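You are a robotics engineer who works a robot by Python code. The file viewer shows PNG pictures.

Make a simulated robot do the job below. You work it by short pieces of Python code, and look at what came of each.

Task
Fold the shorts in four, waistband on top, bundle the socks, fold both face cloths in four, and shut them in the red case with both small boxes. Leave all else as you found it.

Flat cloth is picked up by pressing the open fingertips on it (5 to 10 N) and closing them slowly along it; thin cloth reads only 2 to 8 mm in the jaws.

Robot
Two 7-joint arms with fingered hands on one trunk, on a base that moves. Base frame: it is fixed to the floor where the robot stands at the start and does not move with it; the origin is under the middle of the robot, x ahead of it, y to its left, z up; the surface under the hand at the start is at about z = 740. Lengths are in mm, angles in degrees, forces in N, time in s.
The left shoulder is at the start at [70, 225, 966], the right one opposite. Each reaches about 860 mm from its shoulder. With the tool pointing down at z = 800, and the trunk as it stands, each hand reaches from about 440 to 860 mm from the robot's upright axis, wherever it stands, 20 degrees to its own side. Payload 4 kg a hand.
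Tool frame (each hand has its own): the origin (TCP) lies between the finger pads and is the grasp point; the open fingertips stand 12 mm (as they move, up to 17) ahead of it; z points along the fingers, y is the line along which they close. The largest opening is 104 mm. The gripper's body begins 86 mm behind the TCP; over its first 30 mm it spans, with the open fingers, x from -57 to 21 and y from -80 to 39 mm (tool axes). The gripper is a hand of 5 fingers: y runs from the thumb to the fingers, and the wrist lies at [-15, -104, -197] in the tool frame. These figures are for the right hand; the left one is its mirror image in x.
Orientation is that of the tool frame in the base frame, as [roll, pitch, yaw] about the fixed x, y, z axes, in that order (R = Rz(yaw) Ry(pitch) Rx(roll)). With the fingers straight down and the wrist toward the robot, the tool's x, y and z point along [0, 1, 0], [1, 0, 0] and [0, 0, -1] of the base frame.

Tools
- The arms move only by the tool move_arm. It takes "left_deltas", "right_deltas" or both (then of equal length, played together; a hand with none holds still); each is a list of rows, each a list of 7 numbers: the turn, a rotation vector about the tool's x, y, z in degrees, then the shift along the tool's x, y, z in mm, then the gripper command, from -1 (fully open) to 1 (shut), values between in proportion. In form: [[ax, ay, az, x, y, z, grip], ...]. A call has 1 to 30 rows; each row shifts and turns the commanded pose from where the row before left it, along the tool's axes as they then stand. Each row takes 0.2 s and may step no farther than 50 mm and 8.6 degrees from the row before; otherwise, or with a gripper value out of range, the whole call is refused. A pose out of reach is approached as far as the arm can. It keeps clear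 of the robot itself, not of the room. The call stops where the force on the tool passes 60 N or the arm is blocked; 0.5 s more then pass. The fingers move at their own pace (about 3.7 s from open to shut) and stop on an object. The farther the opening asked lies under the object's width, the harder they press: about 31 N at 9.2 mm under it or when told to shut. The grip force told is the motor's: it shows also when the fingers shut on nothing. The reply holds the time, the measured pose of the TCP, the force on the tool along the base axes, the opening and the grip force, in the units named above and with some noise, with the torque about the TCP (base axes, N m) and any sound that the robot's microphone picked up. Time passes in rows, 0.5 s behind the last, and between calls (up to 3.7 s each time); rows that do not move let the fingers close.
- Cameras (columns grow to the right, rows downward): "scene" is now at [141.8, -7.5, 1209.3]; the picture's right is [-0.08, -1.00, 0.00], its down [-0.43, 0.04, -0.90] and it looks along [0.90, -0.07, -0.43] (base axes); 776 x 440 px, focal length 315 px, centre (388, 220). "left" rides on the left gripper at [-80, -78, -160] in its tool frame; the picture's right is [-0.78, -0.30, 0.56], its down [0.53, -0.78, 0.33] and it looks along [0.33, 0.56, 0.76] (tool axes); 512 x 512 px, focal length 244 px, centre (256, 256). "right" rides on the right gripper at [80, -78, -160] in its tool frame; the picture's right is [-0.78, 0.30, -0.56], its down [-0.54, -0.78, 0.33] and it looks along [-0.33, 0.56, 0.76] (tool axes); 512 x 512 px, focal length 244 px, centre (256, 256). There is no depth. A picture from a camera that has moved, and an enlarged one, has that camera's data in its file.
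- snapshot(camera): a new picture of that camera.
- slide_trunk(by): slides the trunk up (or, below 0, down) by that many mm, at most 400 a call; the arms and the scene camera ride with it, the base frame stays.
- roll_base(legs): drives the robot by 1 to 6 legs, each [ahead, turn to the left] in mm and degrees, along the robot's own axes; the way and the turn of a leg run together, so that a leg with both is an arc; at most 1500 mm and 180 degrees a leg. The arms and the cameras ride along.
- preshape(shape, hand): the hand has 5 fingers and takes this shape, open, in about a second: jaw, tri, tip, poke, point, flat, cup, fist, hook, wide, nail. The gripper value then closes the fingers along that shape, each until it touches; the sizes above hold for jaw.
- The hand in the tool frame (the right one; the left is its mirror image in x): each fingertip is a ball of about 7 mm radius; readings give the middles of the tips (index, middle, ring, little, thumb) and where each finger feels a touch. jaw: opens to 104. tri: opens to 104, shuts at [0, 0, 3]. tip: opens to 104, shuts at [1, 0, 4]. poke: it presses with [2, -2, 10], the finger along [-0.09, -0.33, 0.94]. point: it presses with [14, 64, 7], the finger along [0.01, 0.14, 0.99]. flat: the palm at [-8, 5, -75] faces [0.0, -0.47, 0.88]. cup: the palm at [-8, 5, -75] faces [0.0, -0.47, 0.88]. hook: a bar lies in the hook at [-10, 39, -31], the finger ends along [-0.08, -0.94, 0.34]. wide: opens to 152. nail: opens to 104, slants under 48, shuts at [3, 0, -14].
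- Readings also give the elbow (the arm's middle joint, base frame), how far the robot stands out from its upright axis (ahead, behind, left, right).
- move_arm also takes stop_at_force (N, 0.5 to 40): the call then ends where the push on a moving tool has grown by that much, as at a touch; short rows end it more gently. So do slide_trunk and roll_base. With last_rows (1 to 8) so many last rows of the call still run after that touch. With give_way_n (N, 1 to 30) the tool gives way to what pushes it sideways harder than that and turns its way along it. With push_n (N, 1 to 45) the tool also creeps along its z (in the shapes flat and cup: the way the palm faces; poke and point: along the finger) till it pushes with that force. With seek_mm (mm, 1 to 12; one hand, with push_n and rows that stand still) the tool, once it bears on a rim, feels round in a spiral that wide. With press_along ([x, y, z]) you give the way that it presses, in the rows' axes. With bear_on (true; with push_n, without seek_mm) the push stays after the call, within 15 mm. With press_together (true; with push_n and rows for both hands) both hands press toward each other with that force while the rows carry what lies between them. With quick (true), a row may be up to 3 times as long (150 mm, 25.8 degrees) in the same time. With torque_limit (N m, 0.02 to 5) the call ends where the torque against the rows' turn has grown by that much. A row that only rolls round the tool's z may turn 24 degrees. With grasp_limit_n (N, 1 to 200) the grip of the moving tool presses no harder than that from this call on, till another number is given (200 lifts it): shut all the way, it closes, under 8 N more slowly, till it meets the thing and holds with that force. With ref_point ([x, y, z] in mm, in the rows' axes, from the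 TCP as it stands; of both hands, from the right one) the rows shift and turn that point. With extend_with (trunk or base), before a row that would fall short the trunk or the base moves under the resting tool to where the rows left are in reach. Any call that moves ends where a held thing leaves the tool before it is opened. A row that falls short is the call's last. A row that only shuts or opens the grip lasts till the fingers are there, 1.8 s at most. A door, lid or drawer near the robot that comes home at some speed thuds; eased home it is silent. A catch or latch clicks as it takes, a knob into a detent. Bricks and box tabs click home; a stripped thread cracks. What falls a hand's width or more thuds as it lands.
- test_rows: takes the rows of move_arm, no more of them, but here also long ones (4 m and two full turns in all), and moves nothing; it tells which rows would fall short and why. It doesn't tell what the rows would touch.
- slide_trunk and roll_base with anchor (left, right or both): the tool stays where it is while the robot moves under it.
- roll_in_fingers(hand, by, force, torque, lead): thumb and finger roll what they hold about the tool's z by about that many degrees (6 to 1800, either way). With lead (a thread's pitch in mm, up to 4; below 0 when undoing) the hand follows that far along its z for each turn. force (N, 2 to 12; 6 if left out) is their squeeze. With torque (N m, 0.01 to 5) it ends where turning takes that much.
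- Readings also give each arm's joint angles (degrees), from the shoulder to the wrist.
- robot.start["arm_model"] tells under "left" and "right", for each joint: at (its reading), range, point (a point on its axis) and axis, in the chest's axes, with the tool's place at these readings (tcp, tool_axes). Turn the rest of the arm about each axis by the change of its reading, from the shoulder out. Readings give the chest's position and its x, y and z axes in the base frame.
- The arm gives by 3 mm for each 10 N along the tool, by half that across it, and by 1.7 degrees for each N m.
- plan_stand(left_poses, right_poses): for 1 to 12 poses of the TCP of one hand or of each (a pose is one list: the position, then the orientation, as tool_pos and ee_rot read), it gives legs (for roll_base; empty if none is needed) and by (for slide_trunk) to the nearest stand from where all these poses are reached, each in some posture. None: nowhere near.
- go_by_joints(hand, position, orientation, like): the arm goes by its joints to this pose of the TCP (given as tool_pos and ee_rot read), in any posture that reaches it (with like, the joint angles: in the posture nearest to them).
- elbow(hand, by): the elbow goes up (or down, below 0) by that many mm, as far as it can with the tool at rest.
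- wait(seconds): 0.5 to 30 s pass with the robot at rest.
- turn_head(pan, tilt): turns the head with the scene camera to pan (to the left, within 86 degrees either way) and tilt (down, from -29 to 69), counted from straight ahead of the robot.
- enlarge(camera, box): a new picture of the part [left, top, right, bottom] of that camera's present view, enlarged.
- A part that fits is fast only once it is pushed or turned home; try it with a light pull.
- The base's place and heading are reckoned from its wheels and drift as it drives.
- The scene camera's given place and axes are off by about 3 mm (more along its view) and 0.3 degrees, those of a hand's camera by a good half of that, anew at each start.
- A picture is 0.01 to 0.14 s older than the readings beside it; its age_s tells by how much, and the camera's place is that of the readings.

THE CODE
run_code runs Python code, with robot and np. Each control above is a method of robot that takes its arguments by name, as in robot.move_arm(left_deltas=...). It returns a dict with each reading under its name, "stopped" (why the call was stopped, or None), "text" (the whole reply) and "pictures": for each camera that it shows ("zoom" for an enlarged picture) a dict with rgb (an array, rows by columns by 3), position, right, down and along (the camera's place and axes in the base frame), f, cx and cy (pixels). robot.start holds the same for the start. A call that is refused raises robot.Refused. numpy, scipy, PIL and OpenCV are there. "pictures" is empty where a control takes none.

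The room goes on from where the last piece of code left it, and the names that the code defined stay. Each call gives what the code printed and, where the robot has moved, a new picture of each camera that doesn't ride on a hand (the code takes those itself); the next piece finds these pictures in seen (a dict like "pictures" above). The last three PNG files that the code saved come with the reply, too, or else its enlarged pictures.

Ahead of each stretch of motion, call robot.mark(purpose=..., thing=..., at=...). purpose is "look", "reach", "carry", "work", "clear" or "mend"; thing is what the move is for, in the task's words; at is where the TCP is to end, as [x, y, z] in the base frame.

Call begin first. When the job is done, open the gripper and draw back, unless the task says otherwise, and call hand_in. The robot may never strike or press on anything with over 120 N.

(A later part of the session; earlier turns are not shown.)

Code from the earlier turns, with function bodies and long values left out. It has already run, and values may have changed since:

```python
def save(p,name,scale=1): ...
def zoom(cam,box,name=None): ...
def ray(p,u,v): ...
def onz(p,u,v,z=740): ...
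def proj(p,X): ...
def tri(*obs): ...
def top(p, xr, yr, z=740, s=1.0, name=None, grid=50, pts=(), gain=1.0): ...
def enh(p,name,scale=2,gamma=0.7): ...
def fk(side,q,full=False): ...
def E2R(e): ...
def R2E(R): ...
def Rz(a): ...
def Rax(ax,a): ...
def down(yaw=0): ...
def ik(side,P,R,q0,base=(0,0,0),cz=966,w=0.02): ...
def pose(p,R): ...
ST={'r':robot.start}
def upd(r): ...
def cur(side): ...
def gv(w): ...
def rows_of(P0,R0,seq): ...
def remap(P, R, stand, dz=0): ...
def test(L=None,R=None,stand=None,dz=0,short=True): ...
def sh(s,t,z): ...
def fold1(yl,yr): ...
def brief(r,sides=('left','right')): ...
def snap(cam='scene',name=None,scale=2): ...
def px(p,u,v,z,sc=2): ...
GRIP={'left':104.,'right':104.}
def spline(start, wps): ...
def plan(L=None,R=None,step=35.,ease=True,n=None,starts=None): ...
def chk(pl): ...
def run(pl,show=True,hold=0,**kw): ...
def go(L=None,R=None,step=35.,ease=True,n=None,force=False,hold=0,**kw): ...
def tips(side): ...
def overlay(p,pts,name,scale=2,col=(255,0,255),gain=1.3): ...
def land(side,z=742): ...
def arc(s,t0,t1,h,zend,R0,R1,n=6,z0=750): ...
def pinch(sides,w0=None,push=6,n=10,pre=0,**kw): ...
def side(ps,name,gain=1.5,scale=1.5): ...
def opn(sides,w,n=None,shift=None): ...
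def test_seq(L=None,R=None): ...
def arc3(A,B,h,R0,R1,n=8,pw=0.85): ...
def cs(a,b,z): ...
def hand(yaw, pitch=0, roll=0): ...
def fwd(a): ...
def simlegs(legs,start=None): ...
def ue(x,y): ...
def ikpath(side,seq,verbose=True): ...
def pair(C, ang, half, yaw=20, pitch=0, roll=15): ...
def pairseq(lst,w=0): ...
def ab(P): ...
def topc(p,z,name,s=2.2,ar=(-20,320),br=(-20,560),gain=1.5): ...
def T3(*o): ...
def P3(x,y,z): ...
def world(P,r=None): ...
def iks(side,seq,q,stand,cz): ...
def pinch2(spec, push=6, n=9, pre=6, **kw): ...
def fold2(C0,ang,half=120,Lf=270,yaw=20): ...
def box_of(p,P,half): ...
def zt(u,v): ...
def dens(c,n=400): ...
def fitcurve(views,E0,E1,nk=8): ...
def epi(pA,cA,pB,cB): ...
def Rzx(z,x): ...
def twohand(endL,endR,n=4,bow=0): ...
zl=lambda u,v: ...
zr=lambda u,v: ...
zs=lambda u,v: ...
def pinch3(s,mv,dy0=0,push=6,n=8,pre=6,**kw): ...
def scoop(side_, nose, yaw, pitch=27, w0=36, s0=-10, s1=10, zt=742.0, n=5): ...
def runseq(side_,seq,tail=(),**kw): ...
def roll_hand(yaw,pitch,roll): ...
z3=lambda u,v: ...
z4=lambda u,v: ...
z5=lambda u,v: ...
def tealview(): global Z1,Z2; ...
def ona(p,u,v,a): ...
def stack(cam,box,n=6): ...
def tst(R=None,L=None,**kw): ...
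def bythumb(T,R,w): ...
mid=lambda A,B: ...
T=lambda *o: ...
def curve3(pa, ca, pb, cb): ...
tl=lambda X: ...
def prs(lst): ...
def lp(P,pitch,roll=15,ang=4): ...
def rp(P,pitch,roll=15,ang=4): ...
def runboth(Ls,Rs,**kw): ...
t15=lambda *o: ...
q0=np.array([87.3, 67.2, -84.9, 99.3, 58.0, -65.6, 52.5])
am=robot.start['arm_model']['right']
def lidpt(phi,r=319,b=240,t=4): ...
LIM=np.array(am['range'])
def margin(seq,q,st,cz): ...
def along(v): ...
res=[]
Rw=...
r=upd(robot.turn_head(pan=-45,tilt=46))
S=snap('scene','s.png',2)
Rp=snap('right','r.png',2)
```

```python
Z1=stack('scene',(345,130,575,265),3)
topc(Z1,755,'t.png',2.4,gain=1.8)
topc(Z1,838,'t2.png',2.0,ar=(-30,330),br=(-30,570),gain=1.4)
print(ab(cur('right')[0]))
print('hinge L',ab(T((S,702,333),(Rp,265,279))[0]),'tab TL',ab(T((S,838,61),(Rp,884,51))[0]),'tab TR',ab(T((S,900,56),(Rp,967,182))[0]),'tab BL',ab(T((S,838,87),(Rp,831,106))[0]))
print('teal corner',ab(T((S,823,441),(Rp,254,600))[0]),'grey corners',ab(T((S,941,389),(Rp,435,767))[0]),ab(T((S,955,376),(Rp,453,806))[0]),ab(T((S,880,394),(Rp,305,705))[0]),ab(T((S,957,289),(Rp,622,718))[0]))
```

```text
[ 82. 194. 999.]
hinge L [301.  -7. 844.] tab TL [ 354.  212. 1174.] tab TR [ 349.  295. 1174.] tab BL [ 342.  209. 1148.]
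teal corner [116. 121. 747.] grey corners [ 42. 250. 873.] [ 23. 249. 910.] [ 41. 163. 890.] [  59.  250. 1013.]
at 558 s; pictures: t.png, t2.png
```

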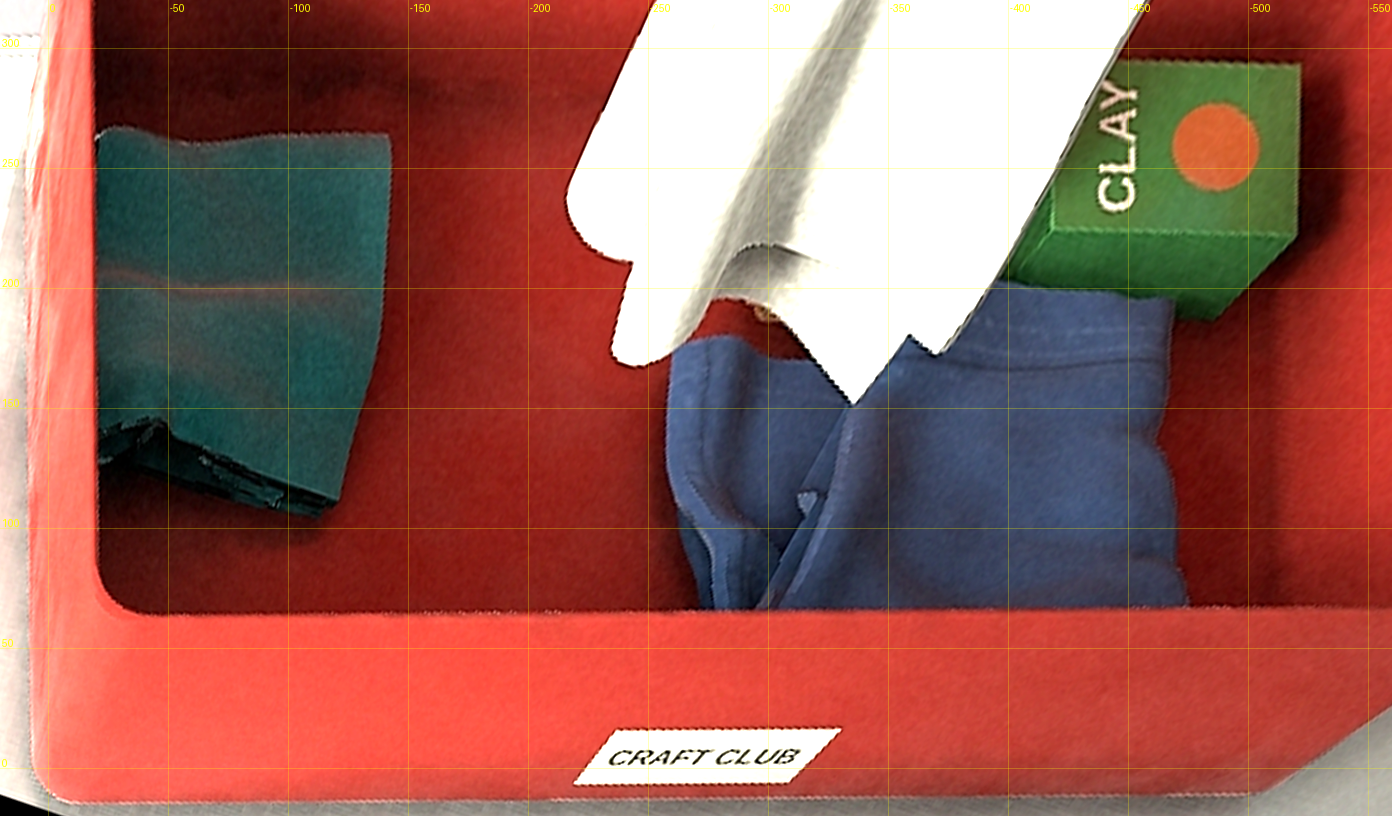

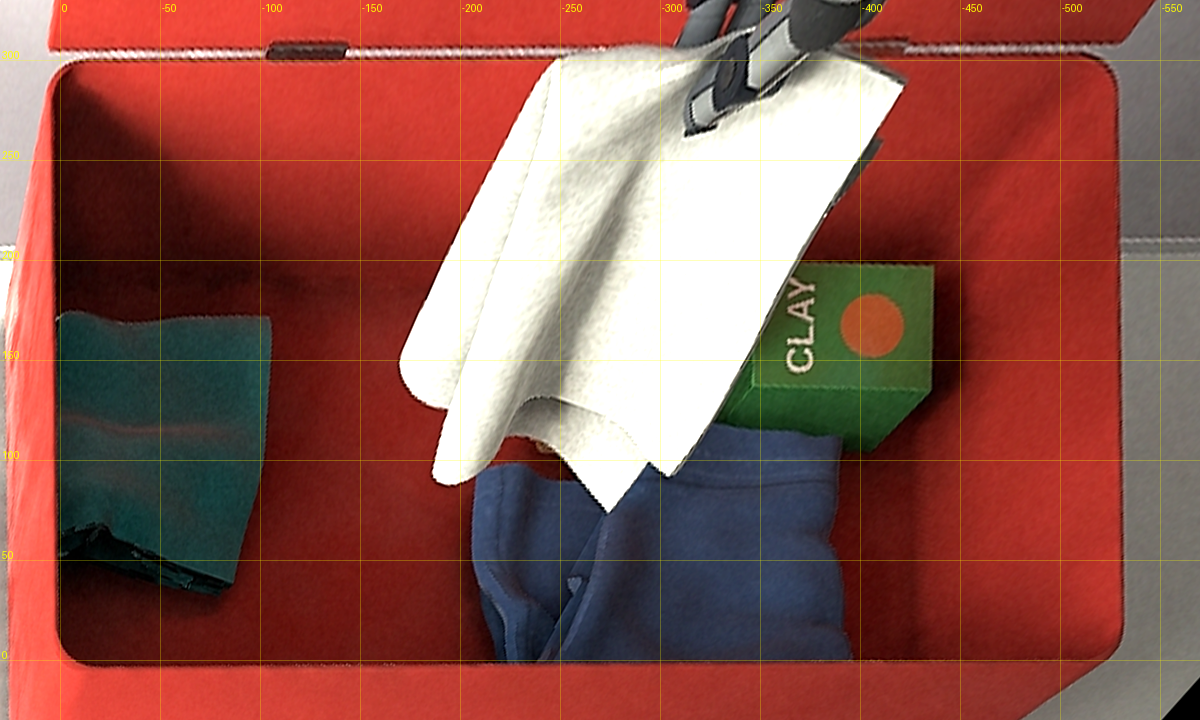

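```python
Z1=stack('scene',(405,135,505,205),3); enh(Z1,'z1.png',2,1.2)
Z2=stack('right',(140,240,320,420),3); enh(Z2,'z2.png',2,1.2)
```

```text
at 558 s; pictures: z1.png, z2.png
```

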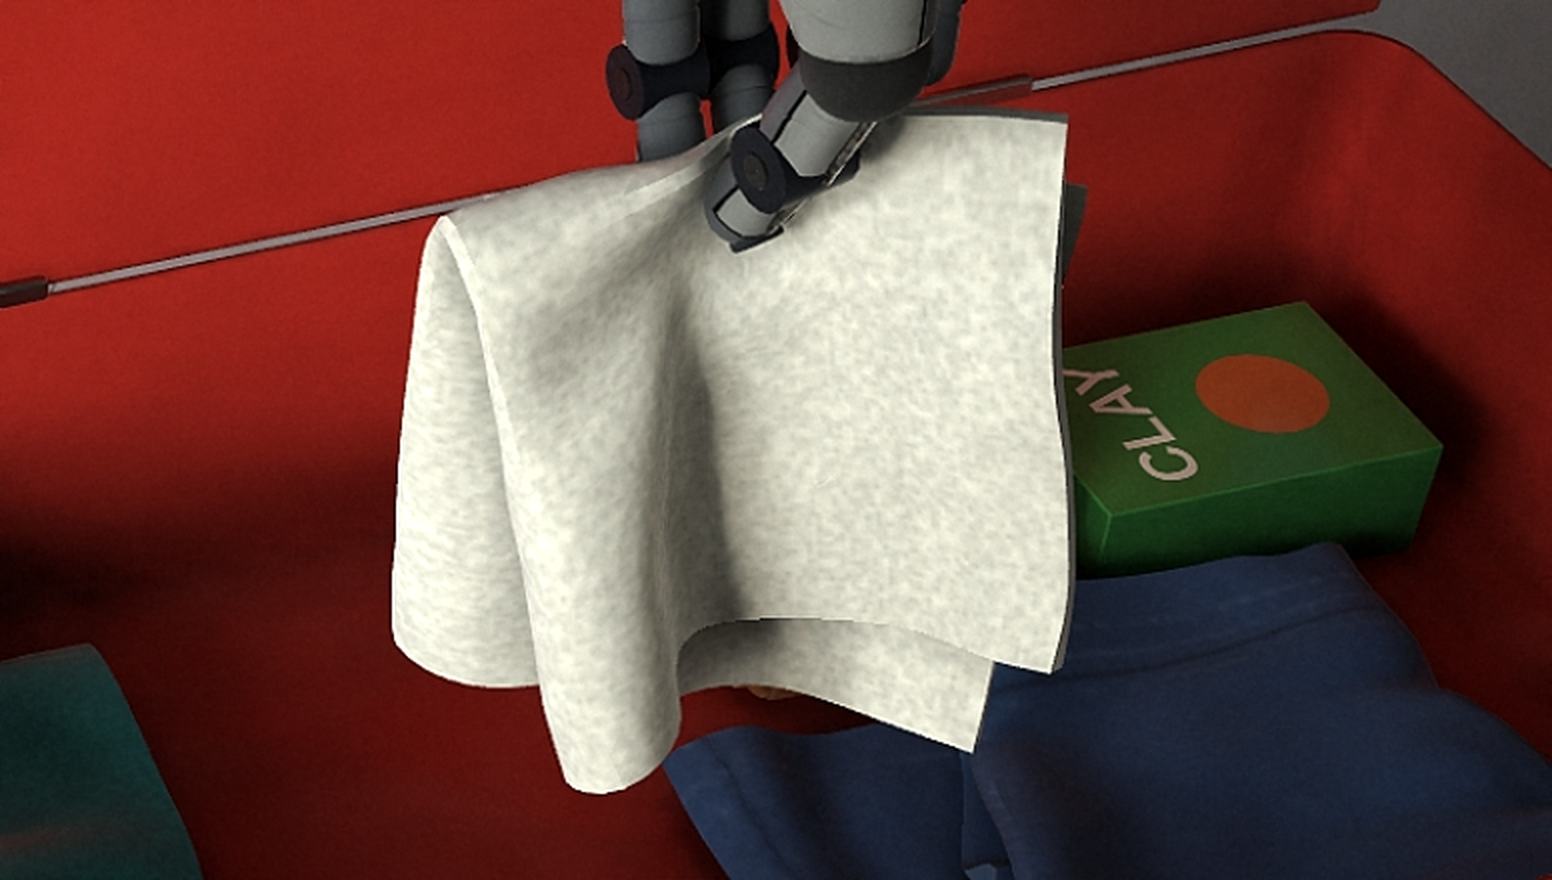

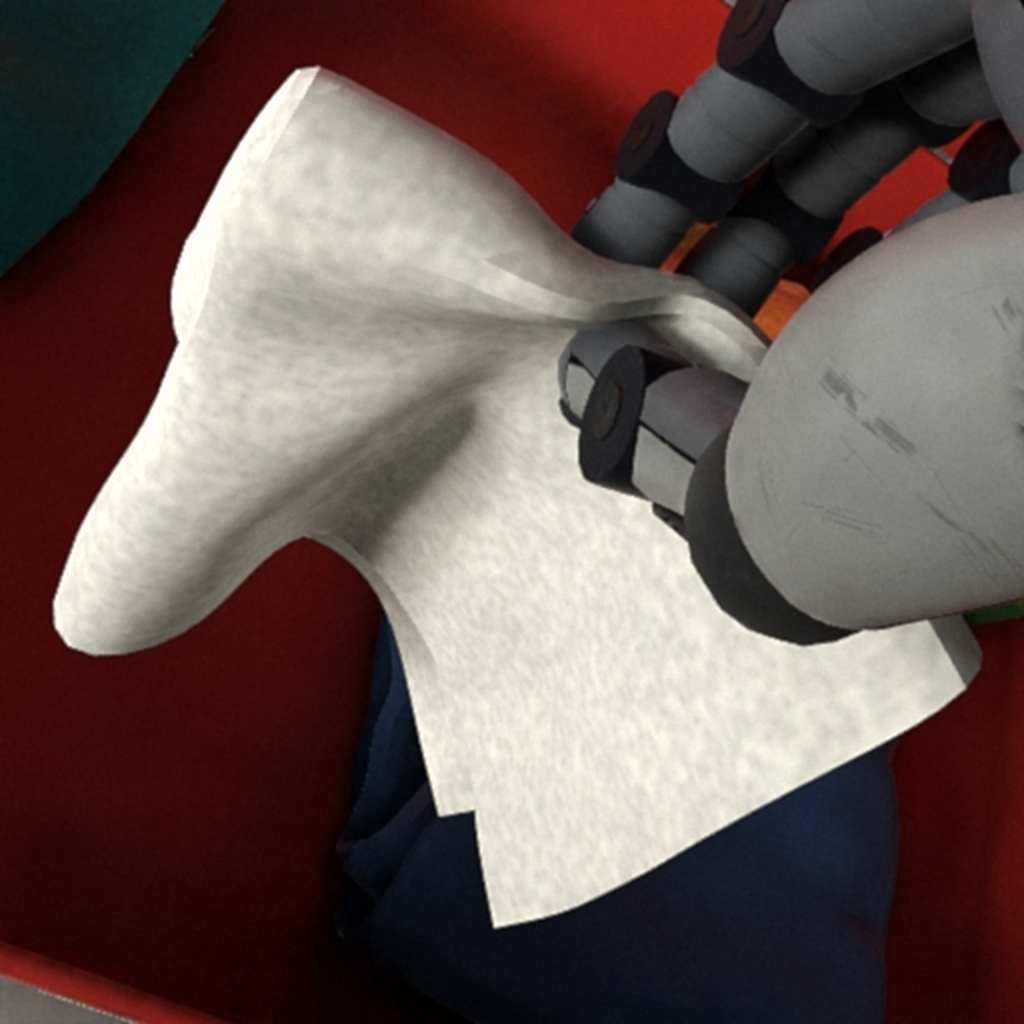

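```python
for nm,a,b in(('outer corner',(1051,673),(495,928)),('inner corner',(973,752),(440,816)),('ridge right',(1064,122),(966,688)),('ridge left',(443,217),(310,68)),('front tube end',(590,793),(70,640)),('rear tube end',(394,630),(172,295))):
    X,e=T((Z1,*a),(Z2,*b)); print(nm,ab(X),e)
```

```text
outer corner [ 24. 249. 908.] [0.5, 0.5]
inner corner [ 43. 250. 872.] [0.3, 0.3]
ridge right [  56.  247. 1015.] [1.3, 1.3]
ridge left [ 94. 139. 994.] [2.1, 2.1]
front tube end [ 42. 164. 886.] [2.5, 2.5]
rear tube end [108. 150. 878.] [2.3, 2.3]
at 558 s; pictures: none, as the robot has not moved
```

```python
print('outer bottom edge')
for X,e in curve3(Z1,[(1000,662),(940,640),(870,620),(780,617),(710,627)],Z2,[(495,928),(475,810),(455,720),(430,650),(395,600),(350,555),(305,538),(270,555)]): print(ab(X),e)
print('lower band edge')
for X,e in curve3(Z1,[(930,737),(880,720),(820,697),(760,683),(700,690)],Z2,[(440,816),(425,750),(405,670),(385,610),(360,570),(330,545),(305,538)]): print(ab(X),e)
Lp=snap('left','l.png',1.5)
```

```text
outer bottom edge
[ 35. 245. 903.] 0.0
[ 46. 238. 902.] 0.0
[ 57. 228. 901.] 0.0
[ 68. 215. 897.] 0.2
[ 72. 201. 895.] 0.0
lower band edge
[ 50. 244. 871.] 0.0
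[ 59. 237. 870.] 0.0
[ 68. 228. 872.] 0.0
[ 76. 218. 872.] 0.0
[ 80. 206. 870.] 0.0
at 558 s; pictures: l.png
```

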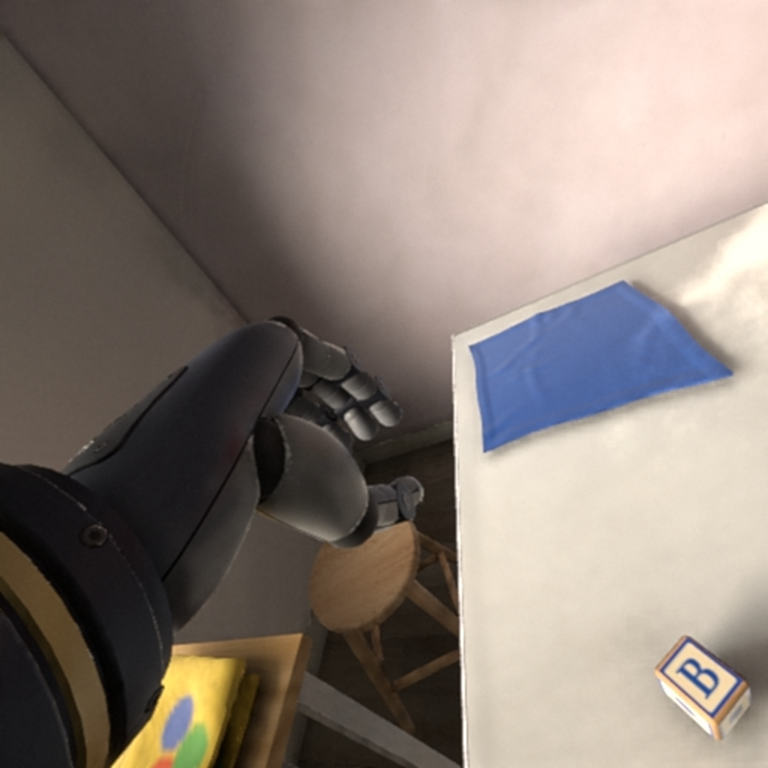

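```python
robot.mark(purpose='carry',thing='grey face cloth',at=[float(x) for x in cs(232,198,775)])
r=upd(robot.slide_trunk(by=-118)); brief(r,('right',))
W=[(cs(74,197,868),hand(8,3,0),0),(cs(100,198,855),hand(8,1,0),0),(cs(150,198,832),hand(8,-3,0),0),(cs(196,198,806),hand(8,-6,0),0),(cs(232,198,776),hand(7,-7,0),0)]
print(tst(R=W))
r=go(R=W,step=15)
Z2=stack('right',(40,200,350,510),2); topc(Z2,760,'t.png',3.5,(60,300),(90,320),gain=1.4)
Z1=stack('scene',(385,150,495,235),2); enh(Z1,'z1.png',1.8,0.8)
```

```text
t 559.9 stopped: None base [96.8, 385.5, 34.3] chest z 1084.6
  right pos [811.6, 136.4, 881.4] rot [176.0, -0.3, 99.1] F [0.5, -0.7, -0.7] w 13.0 gf 18.1 elbow [429.0, -52.0, 1045.0] q [124.0, 102.9, -119.3, 100.6, 65.3, -58.1, 28.9]
every row is in reach
t 563.8 stopped: None base [96.8, 385.5, 34.3] chest z 1081.9
  right pos [961.2, 154.8, 775.9] rot [-173.3, -0.2, 96.9] F [-1.3, -0.1, 1.0] w 10.9 gf 17.9 elbow [584.0, 111.0, 1067.0] q [88.1, 60.3, -116.6, 36.3, 113.0, -42.7, 0.1]
  > right joints allow a turn about the tool's z of: [60.0, -10.0]
at 564 s; pictures: scene, t.png, z1.png
```

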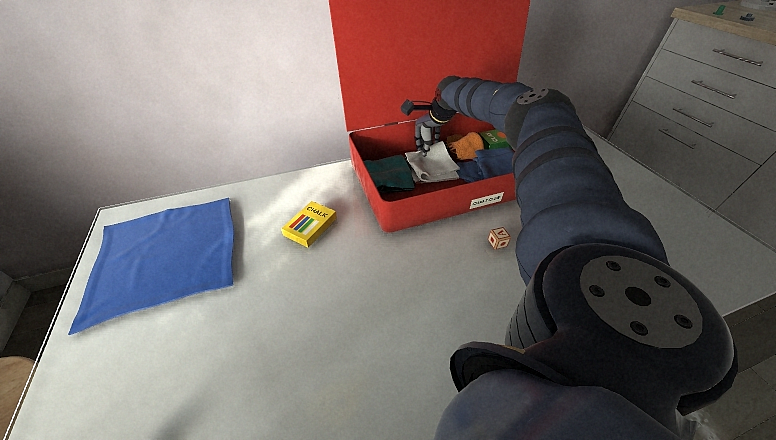

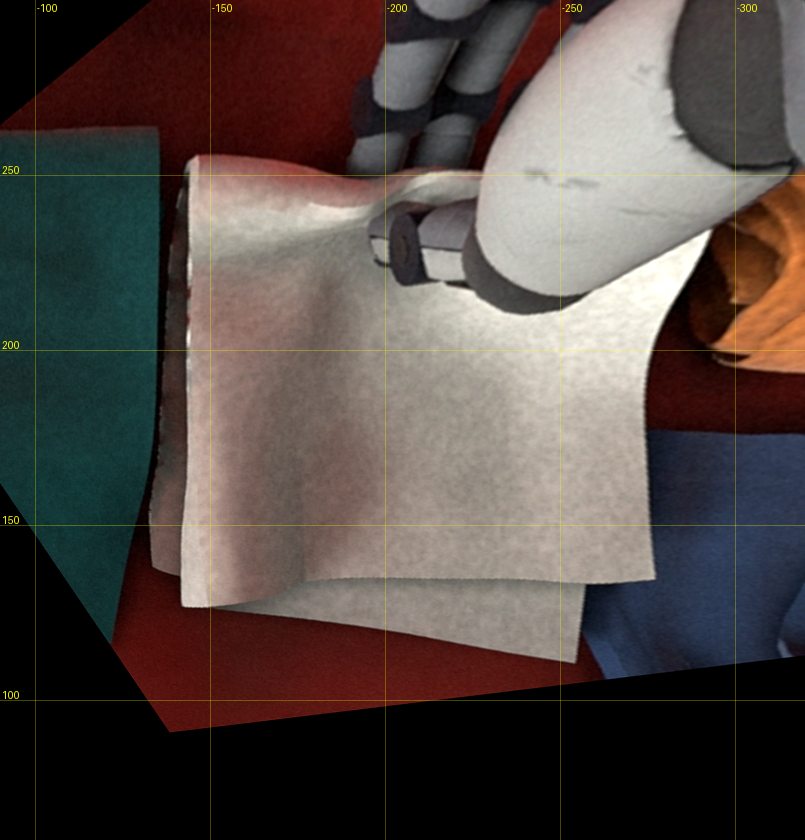

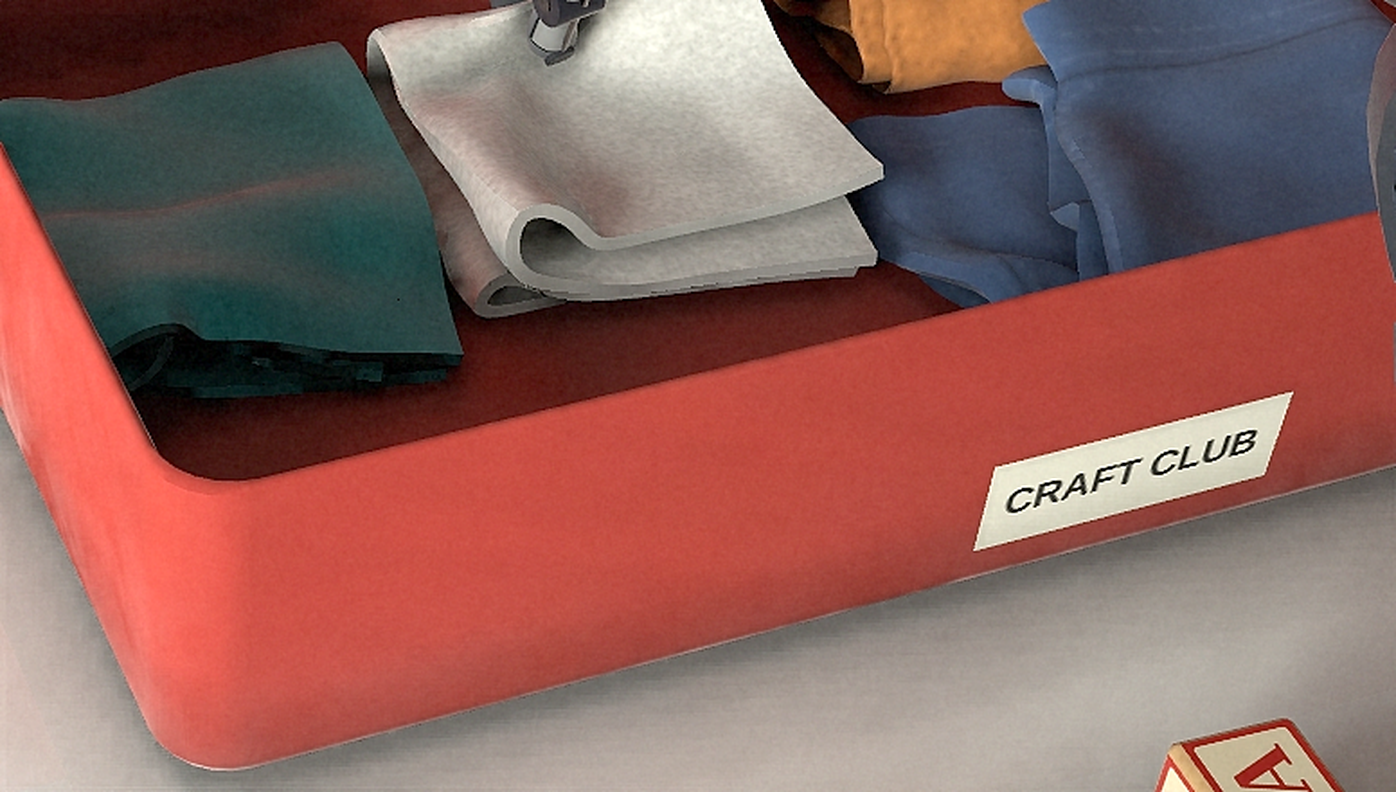

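```python
seq=[(cs(234,198,775),hand(7,-5,0),15),(cs(237,198,774),hand(7,-2,0),21),(cs(240,198,774),hand(7,1,0),27),(cs(243,198,777),hand(7,4,0),30),(cs(245,198,785),hand(7,7,0),30),(cs(246,198,799),hand(7,10,0),30),(cs(243,197,820),hand(7,12,0),30),(cs(230,192,845),hand(8,12,0),36),(cs(210,182,866),hand(10,11,0),42)]
print(tst(R=seq))
robot.mark(purpose='clear',thing='grey face cloth',at=[float(x) for x in seq[-1][0]])
r=runseq('right',seq)
Z2=stack('right',(40,200,350,510),2); topc(Z2,762,'t.png',3.5,(60,300),(0,320),gain=1.5)
Z1=stack('scene',(360,125,500,215),2); enh(Z1,'z1.png',1.8,0.7)
```

```text
every row is in reach
t 566.1 stopped: None base [96.8, 385.5, 34.3] chest z 1081.9
  right pos [937.8, 167.2, 865.8] rot [169.1, 0.0, 100.3] F [0.9, -0.7, -0.7] w 41.1 gf 0.0 elbow [519.0, 12.0, 1095.0] q [108.7, 80.9, -120.2, 73.8, 75.6, -34.4, 27.8]
  > right joints allow a turn about the tool's z of: [120.0, 0.0]
at 566 s; pictures: scene, t.png, z1.png
```

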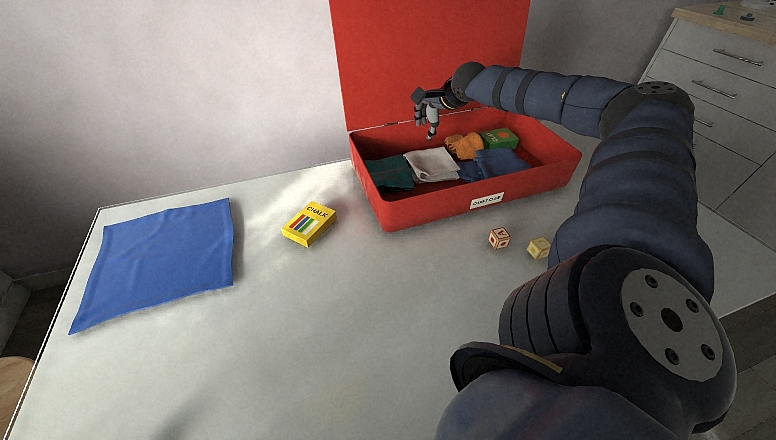

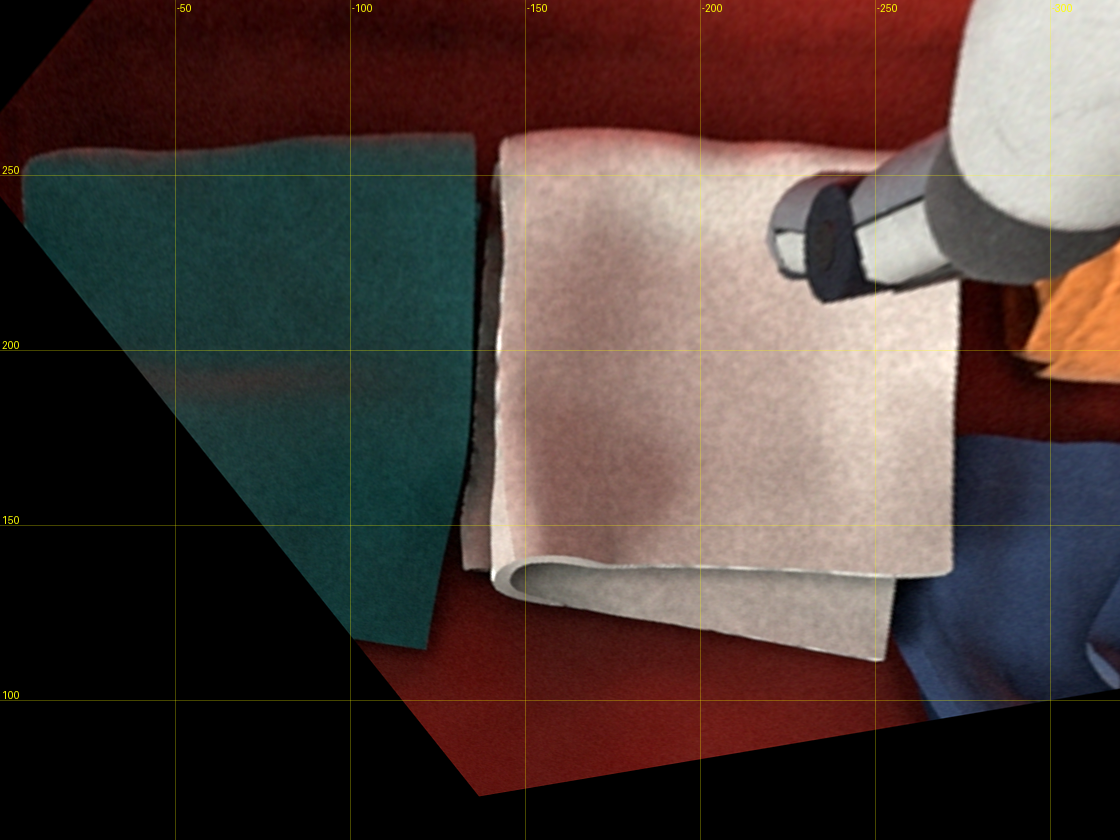

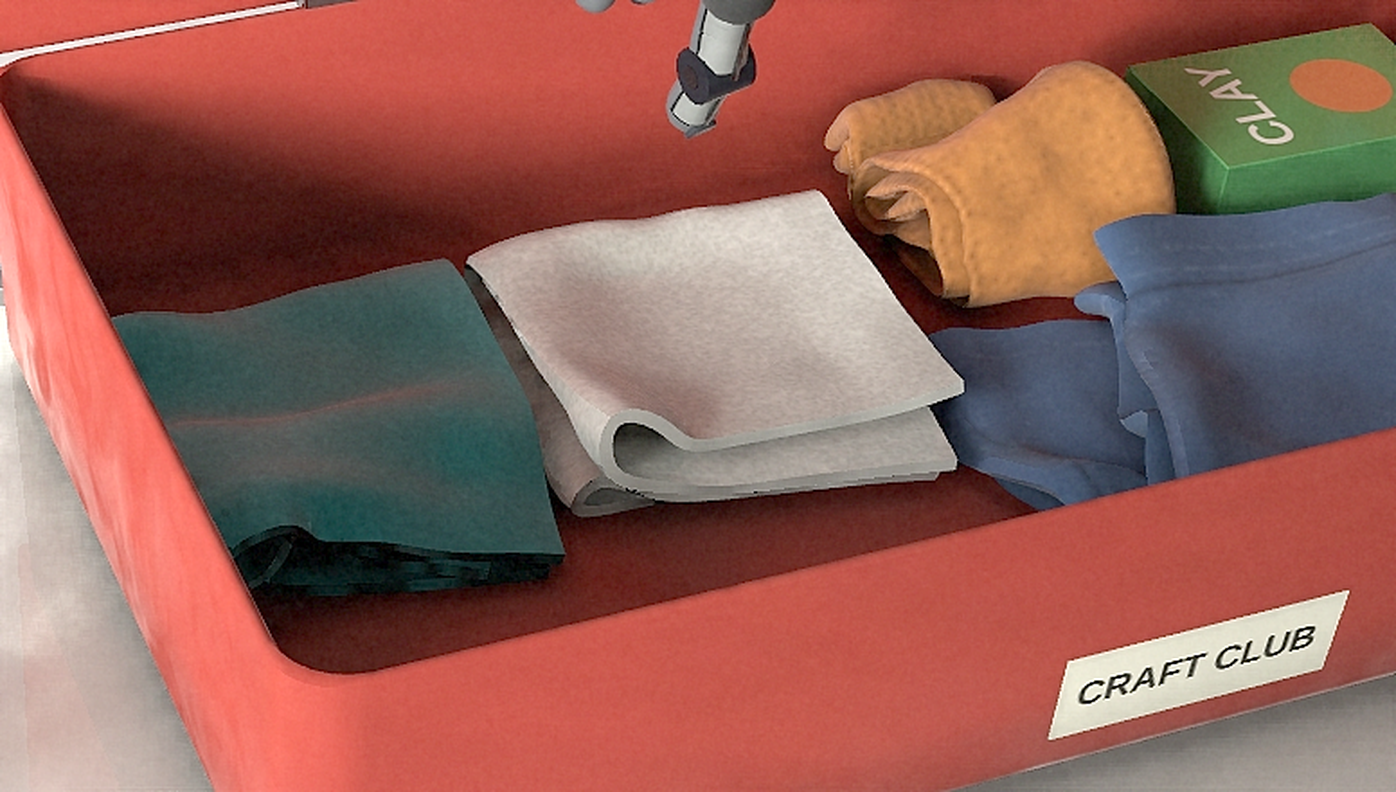

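```python
Zc=stack('scene',(272,192,346,256),3); enh(Zc,'z1.png',2,1.0)
qn=np.array(ST['r']['right_joint angles']); st=ST['r']['robot x, y, heading']
for y0,y1 in((141.5,98),(51.5,98),(51.5,8)):
    print(y0,y1); iks('right',[(np.array([830,330,900.]),hand((10+y0)/2,5,0)),(np.array([757,488,757.]),hand(y0,0,0)),(np.array([765,400,880.]),hand((y0+y1)/2,0,0)),(cs(58,135,759),hand(y1,0,0))],qn,st,1082)
```

```text
141.5 98
  q [  99.   73. -101.   74.  124.  -58.  -50.] err 0.0 0.0 elbow [ 550.   47. 1096.] wrist [ 815.  209. 1087.]
  q [  80.   35.  -97.   41.  130.  -85. -107.] err 0.0 0.0 elbow [ 607.  253. 1030.] wrist [848. 435. 954.]
  q [ 92.  59. -95.  68. 129. -80. -81.] err 0.0 0.0 elbow [ 590.  120. 1089.] wrist [ 830.  317. 1077.]
  q [  79.   79. -101.   64.  138.  -68.  -95.] err 0.0 0.0 elbow [ 527.   18. 1063.] wrist [809.  90. 956.]
51.5 98
  q [ 114.   78. -118.   97.   75.  -47.   30.] err 0.0 0.0 elbow [ 529.   22. 1109.] wrist [ 734.  255. 1087.]
  q [  94.   55. -119.   93.   68.  -31.   36.] err 0.0 0.0 elbow [ 596.  138. 1087.] wrist [704. 397. 954.]
  q [  99.   71. -102.   92.  108.  -52.  -26.] err 0.0 0.0 elbow [ 556.   55. 1097.] wrist [ 752.  295. 1077.]
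  q [  79.   79. -102.   64.  138.  -68.  -95.] err 0.0 0.0 elbow [ 527.   18. 1063.] wrist [809.  90. 956.]
51.5 8
  q [ 114.   78. -118.   97.   75.  -47.   30.] err 0.0 0.0 elbow [ 529.   22. 1109.] wrist [ 734.  255. 1087.]
  q [  94.   55. -119.   93.   68.  -31.   36.] err 0.0 0.0 elbow [ 596.  138. 1087.] wrist [704. 397. 954.]
  q [ 109.   71. -114.  107.   67.  -56.   50.] err 0.0 0.0 elbow [ 554.   55. 1115.] wrist [ 682.  335. 1077.]
  q [ 101.   93. -123.  104.   50.  -43.   58.] err 0.0 0.0 elbow [ 467.  -34. 1071.] wrist [679. 162. 956.]
at 566 s; pictures: z1.png
```

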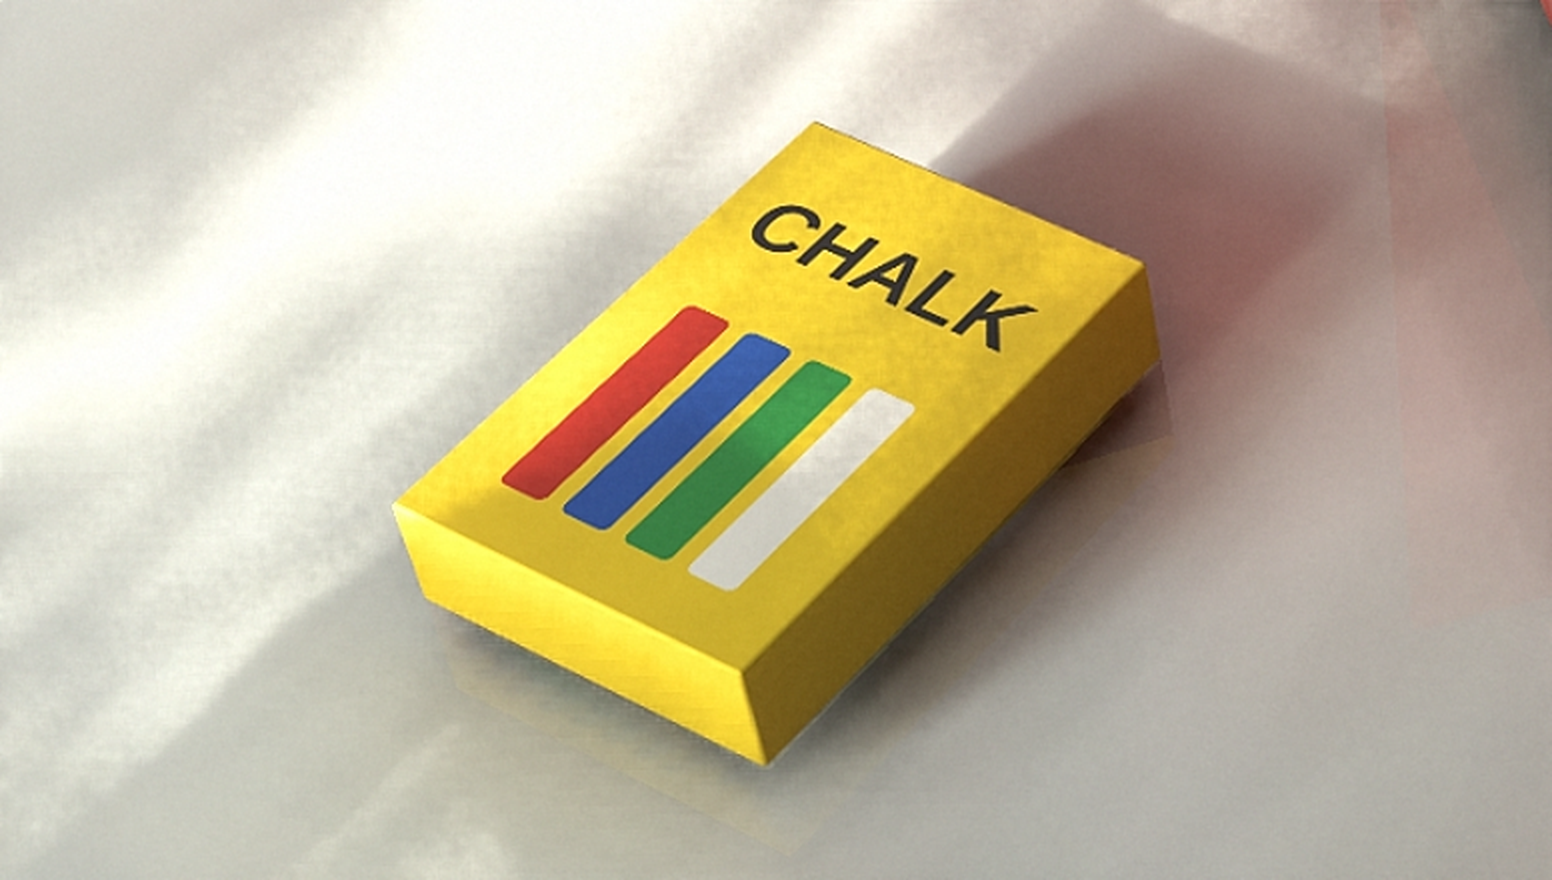

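```python
Bt=[px(Zc,u,v,742) for u,v in((426,599),(767,767),(1160,358))]; print(np.round(Bt,1))
for z in (765,768,771):
    Tp=np.array([px(Zc,u,v,z) for u,v in((393,506),(743,671),(1143,264),(815,122))]); print(z,Tp[:,:2].round().tolist(),'c',Tp.mean(0).round(1),[round(np.linalg.norm(Tp[i]-Tp[(i+1)%4]),1) for i in range(4)],np.degrees(np.arctan2(*((Tp[2]-Tp[1])+(Tp[3]-Tp[0]))[[1,0]])).round(1))
```

```text
[[736.2 549.8 742. ]
 [688.6 493.6 742. ]
 [770.4 423.6 742. ]]
765 [[737.0, 550.0], [690.0, 493.0], [771.0, 424.0], [819.0, 479.0]] c [753.9 486.6 765. ] [np.float64(73.5), np.float64(106.9), np.float64(73.2), np.float64(108.2)] -40.6
768 [[734.0, 549.0], [687.0, 493.0], [768.0, 424.0], [815.0, 479.0]] c [750.9 486.1 768. ] [np.float64(73.1), np.float64(106.3), np.float64(72.7), np.float64(107.6)] -40.6
771 [[731.0, 548.0], [684.0, 492.0], [765.0, 424.0], [812.0, 478.0]] c [747.8 485.6 771. ] [np.float64(72.6), np.float64(105.7), np.float64(72.3), np.float64(107.0)] -40.6
at 566 s; pictures: none, as the robot has not moved
```

```python
Rb=hand(49.4,0,0); Gb=np.array([753.5,486.5,759.])
W=[(np.array([860,290,885.]),hand(25,7,0),92),(np.array([780,445,850.]),hand(45,1,0),92),(Gb+[0,0,38],Rb,92)]
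print(tst(R=W+[(Gb,Rb,92)]))
robot.mark(purpose='reach',thing='chalk box',at=[float(x) for x in Gb])
r=go(R=W,step=28)
print(r['right_fingertips'])
Rp=snap('right',None); cor=[np.array(c+[765.5]) for c in([736.5,550],[689.5,493],[770.5,424],[818.5,479])]
overlay(Rp,list(land('right',755))+cor,'r.png',2,gain=1.1)
```

```text
every row is in reach
t 570.1 stopped: None base [96.8, 385.5, 34.3] chest z 1085.7
  right pos [754.0, 487.4, 796.4] rot [-180.0, 0.1, 139.2] F [0.3, -1.0, 0.2] w 91.5 gf 0.0 elbow [591.0, 129.0, 1107.0] q [98.9, 56.9, -118.6, 96.9, 68.7, -36.3, 38.6]
  > right joints allow a turn about the tool's z of: [170.0, -10.0]
[[5.6, 52.4, 3.8], [-11.3, 53.3, 3.8], [-28.1, 52.7, -0.1], [-42.9, 53.0, -17.5], [-0.3, -53.4, 3.2]]
at 570 s; pictures: scene, r.png
```

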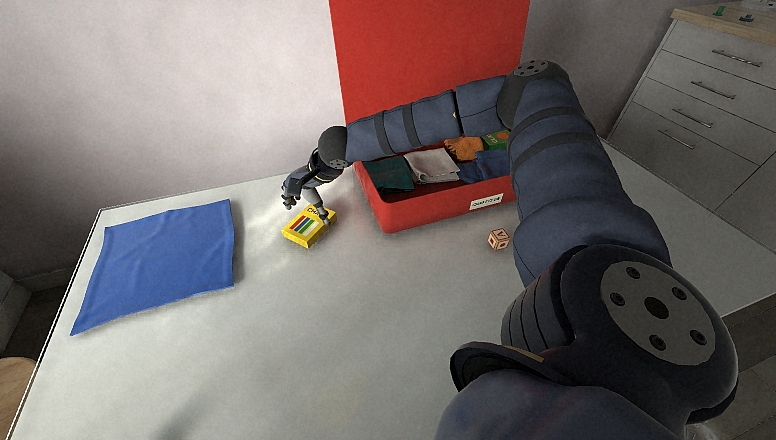

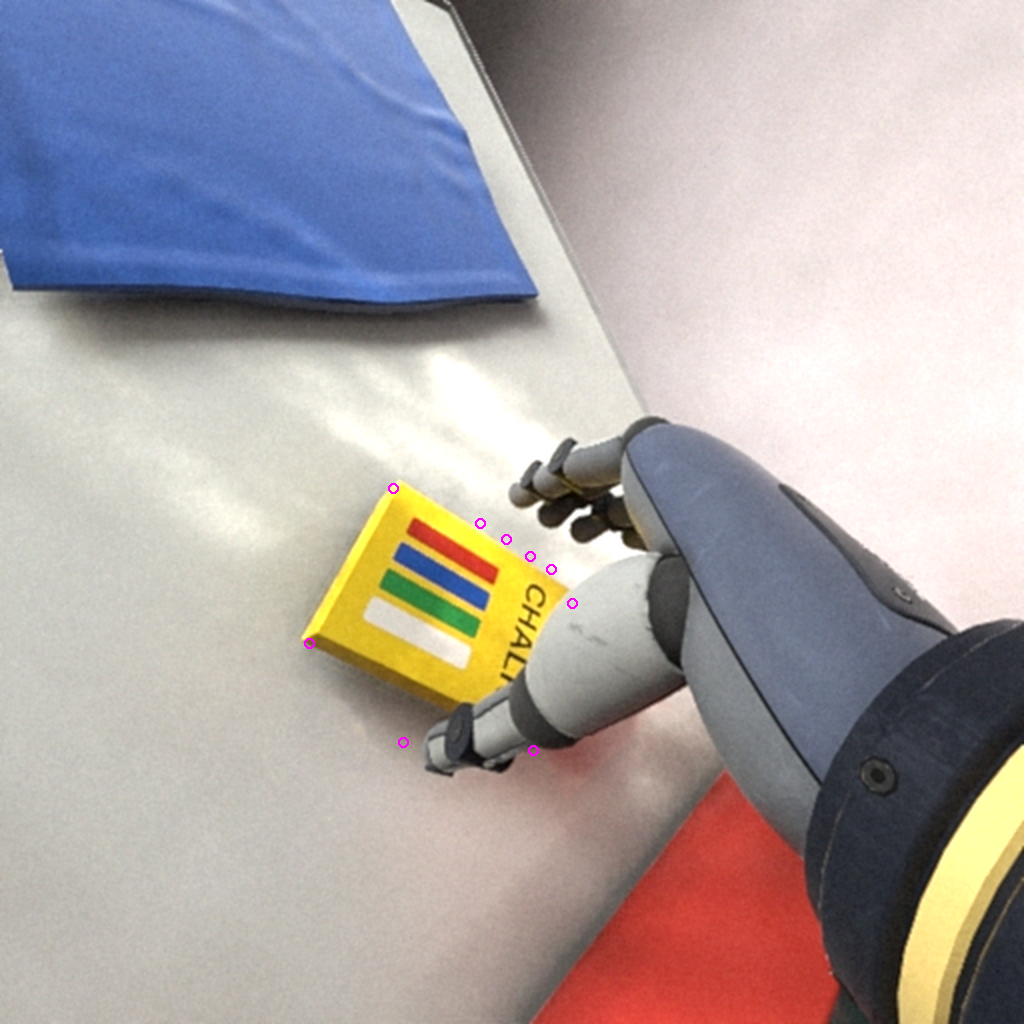

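```python
print([px(Rp,u,v,765.5).round(1) for u,v in((397,483),(312,634))])
Gb2=Gb+Rb[:,1]*3
r=go(R=[(Gb2,Rb,90)],n=4)
r=robot.move_arm(right_deltas=[[0,0,0,0,0,0,gv(72)],[0,0,0,0,0,0,gv(60)],[0,0,0,0,0,0,gv(60)]],grasp_limit_n=10); GRIP['right']=60; brief(r,('right',)); print(r['right_fingertips'])
```

```text
[array([738.8, 552.3, 765.5]), array([691. , 496.1, 765.5])]
t 571.3 stopped: None base [96.8, 385.5, 34.3] chest z 1085.7
  right pos [755.4, 488.4, 758.9] rot [-179.9, 0.0, 139.1] F [0.7, 0.3, 0.0] w 89.4 gf 0.1 elbow [595.0, 139.0, 1089.0] q [93.7, 55.3, -118.4, 94.1, 64.1, -32.7, 41.6]
  > right joints allow a turn about the tool's z of: [170.0, 0.0]
t 572.8 stopped: None base [96.8, 385.5, 34.3] chest z 1085.7
  right pos [755.4, 488.4, 759.0] rot [-179.9, 0.1, 139.1] F [0.8, 0.4, -0.2] w 70.2 gf 9.3 elbow [595.0, 139.0, 1089.0] q [93.7, 55.3, -118.4, 94.1, 64.2, -32.8, 41.5]
  > left_mean force: [0.64, -0.88, -0.19]
  > right_mean force: [0.83, 0.31, -0.08]
  > right_touch: [[6.1, 36.8, 3.7], [-11.0, 36.9, 3.4], [-27.9, 37.2, 0.0], -, [1.1, -36.8, 3.3]]
  > right joints allow a turn about the tool's z of: [170.0, 0.0]
[[5.3, 42.0, 3.7], [-11.0, 42.9, 4.6], [-27.4, 43.4, 0.0], [-43.3, 38.6, -12.1], [1.4, -42.9, 3.2]]
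at 573 s; pictures: scene
```

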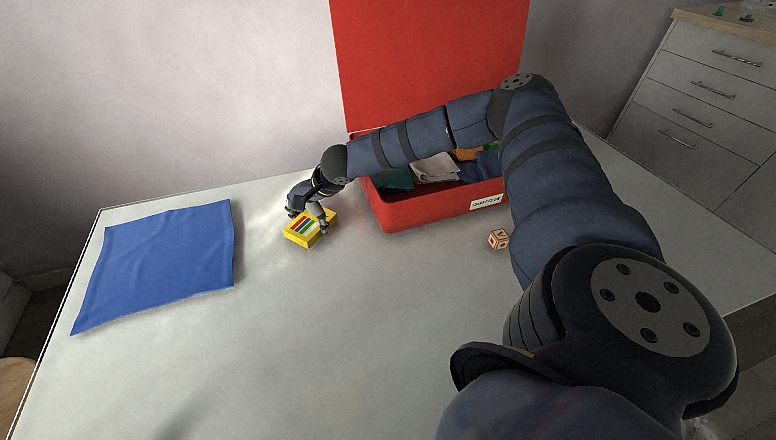

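```python
Rp_=hand(98.3,0,0)
W=[(np.array([756,484,815.]),hand(52,0,0),60),(np.array([762,425,876.]),hand(68,0,0),60),(np.array([774,290,884.]),hand(88,0,0),60),(cs(64,163,868),Rp_,60)]
print(tst(R=W+[(cs(63,163,762),Rp_,60)]))
robot.mark(purpose='carry',thing='chalk box',at=[float(x) for x in cs(63,163,762)])
r=go(R=W,step=26)
Rp=snap('right','r.png',2)
Pc,Rc=cur('right'); topc(Rp,Pc[2]+6.5,'t.png',3,(-30,200),(40,300),gain=1.3); topc(Rp,838,'t2.png',3,(-30,200),(40,300),gain=1.3)
```

```text
every row is in reach
t 577.0 stopped: None base [96.8, 385.5, 34.3] chest z 1083.5
  right pos [792.0, 165.5, 868.2] rot [179.9, -0.2, -171.6] F [0.7, -0.9, -1.1] w 70.7 gf 10.0 elbow [518.0, 10.0, 1089.0] q [98.8, 81.8, -104.6, 61.5, 131.2, -83.3, -88.5]
  > right_touch: [[5.9, 36.7, 3.3], [-11.1, 36.8, 3.2], [-27.4, 37.1, -0.2], -, [0.9, -36.8, 4.0]]
  > right joints allow a turn about the tool's z of: [250.0, -80.0]
at 577 s; pictures: scene, r.png, t.png, t2.png
```

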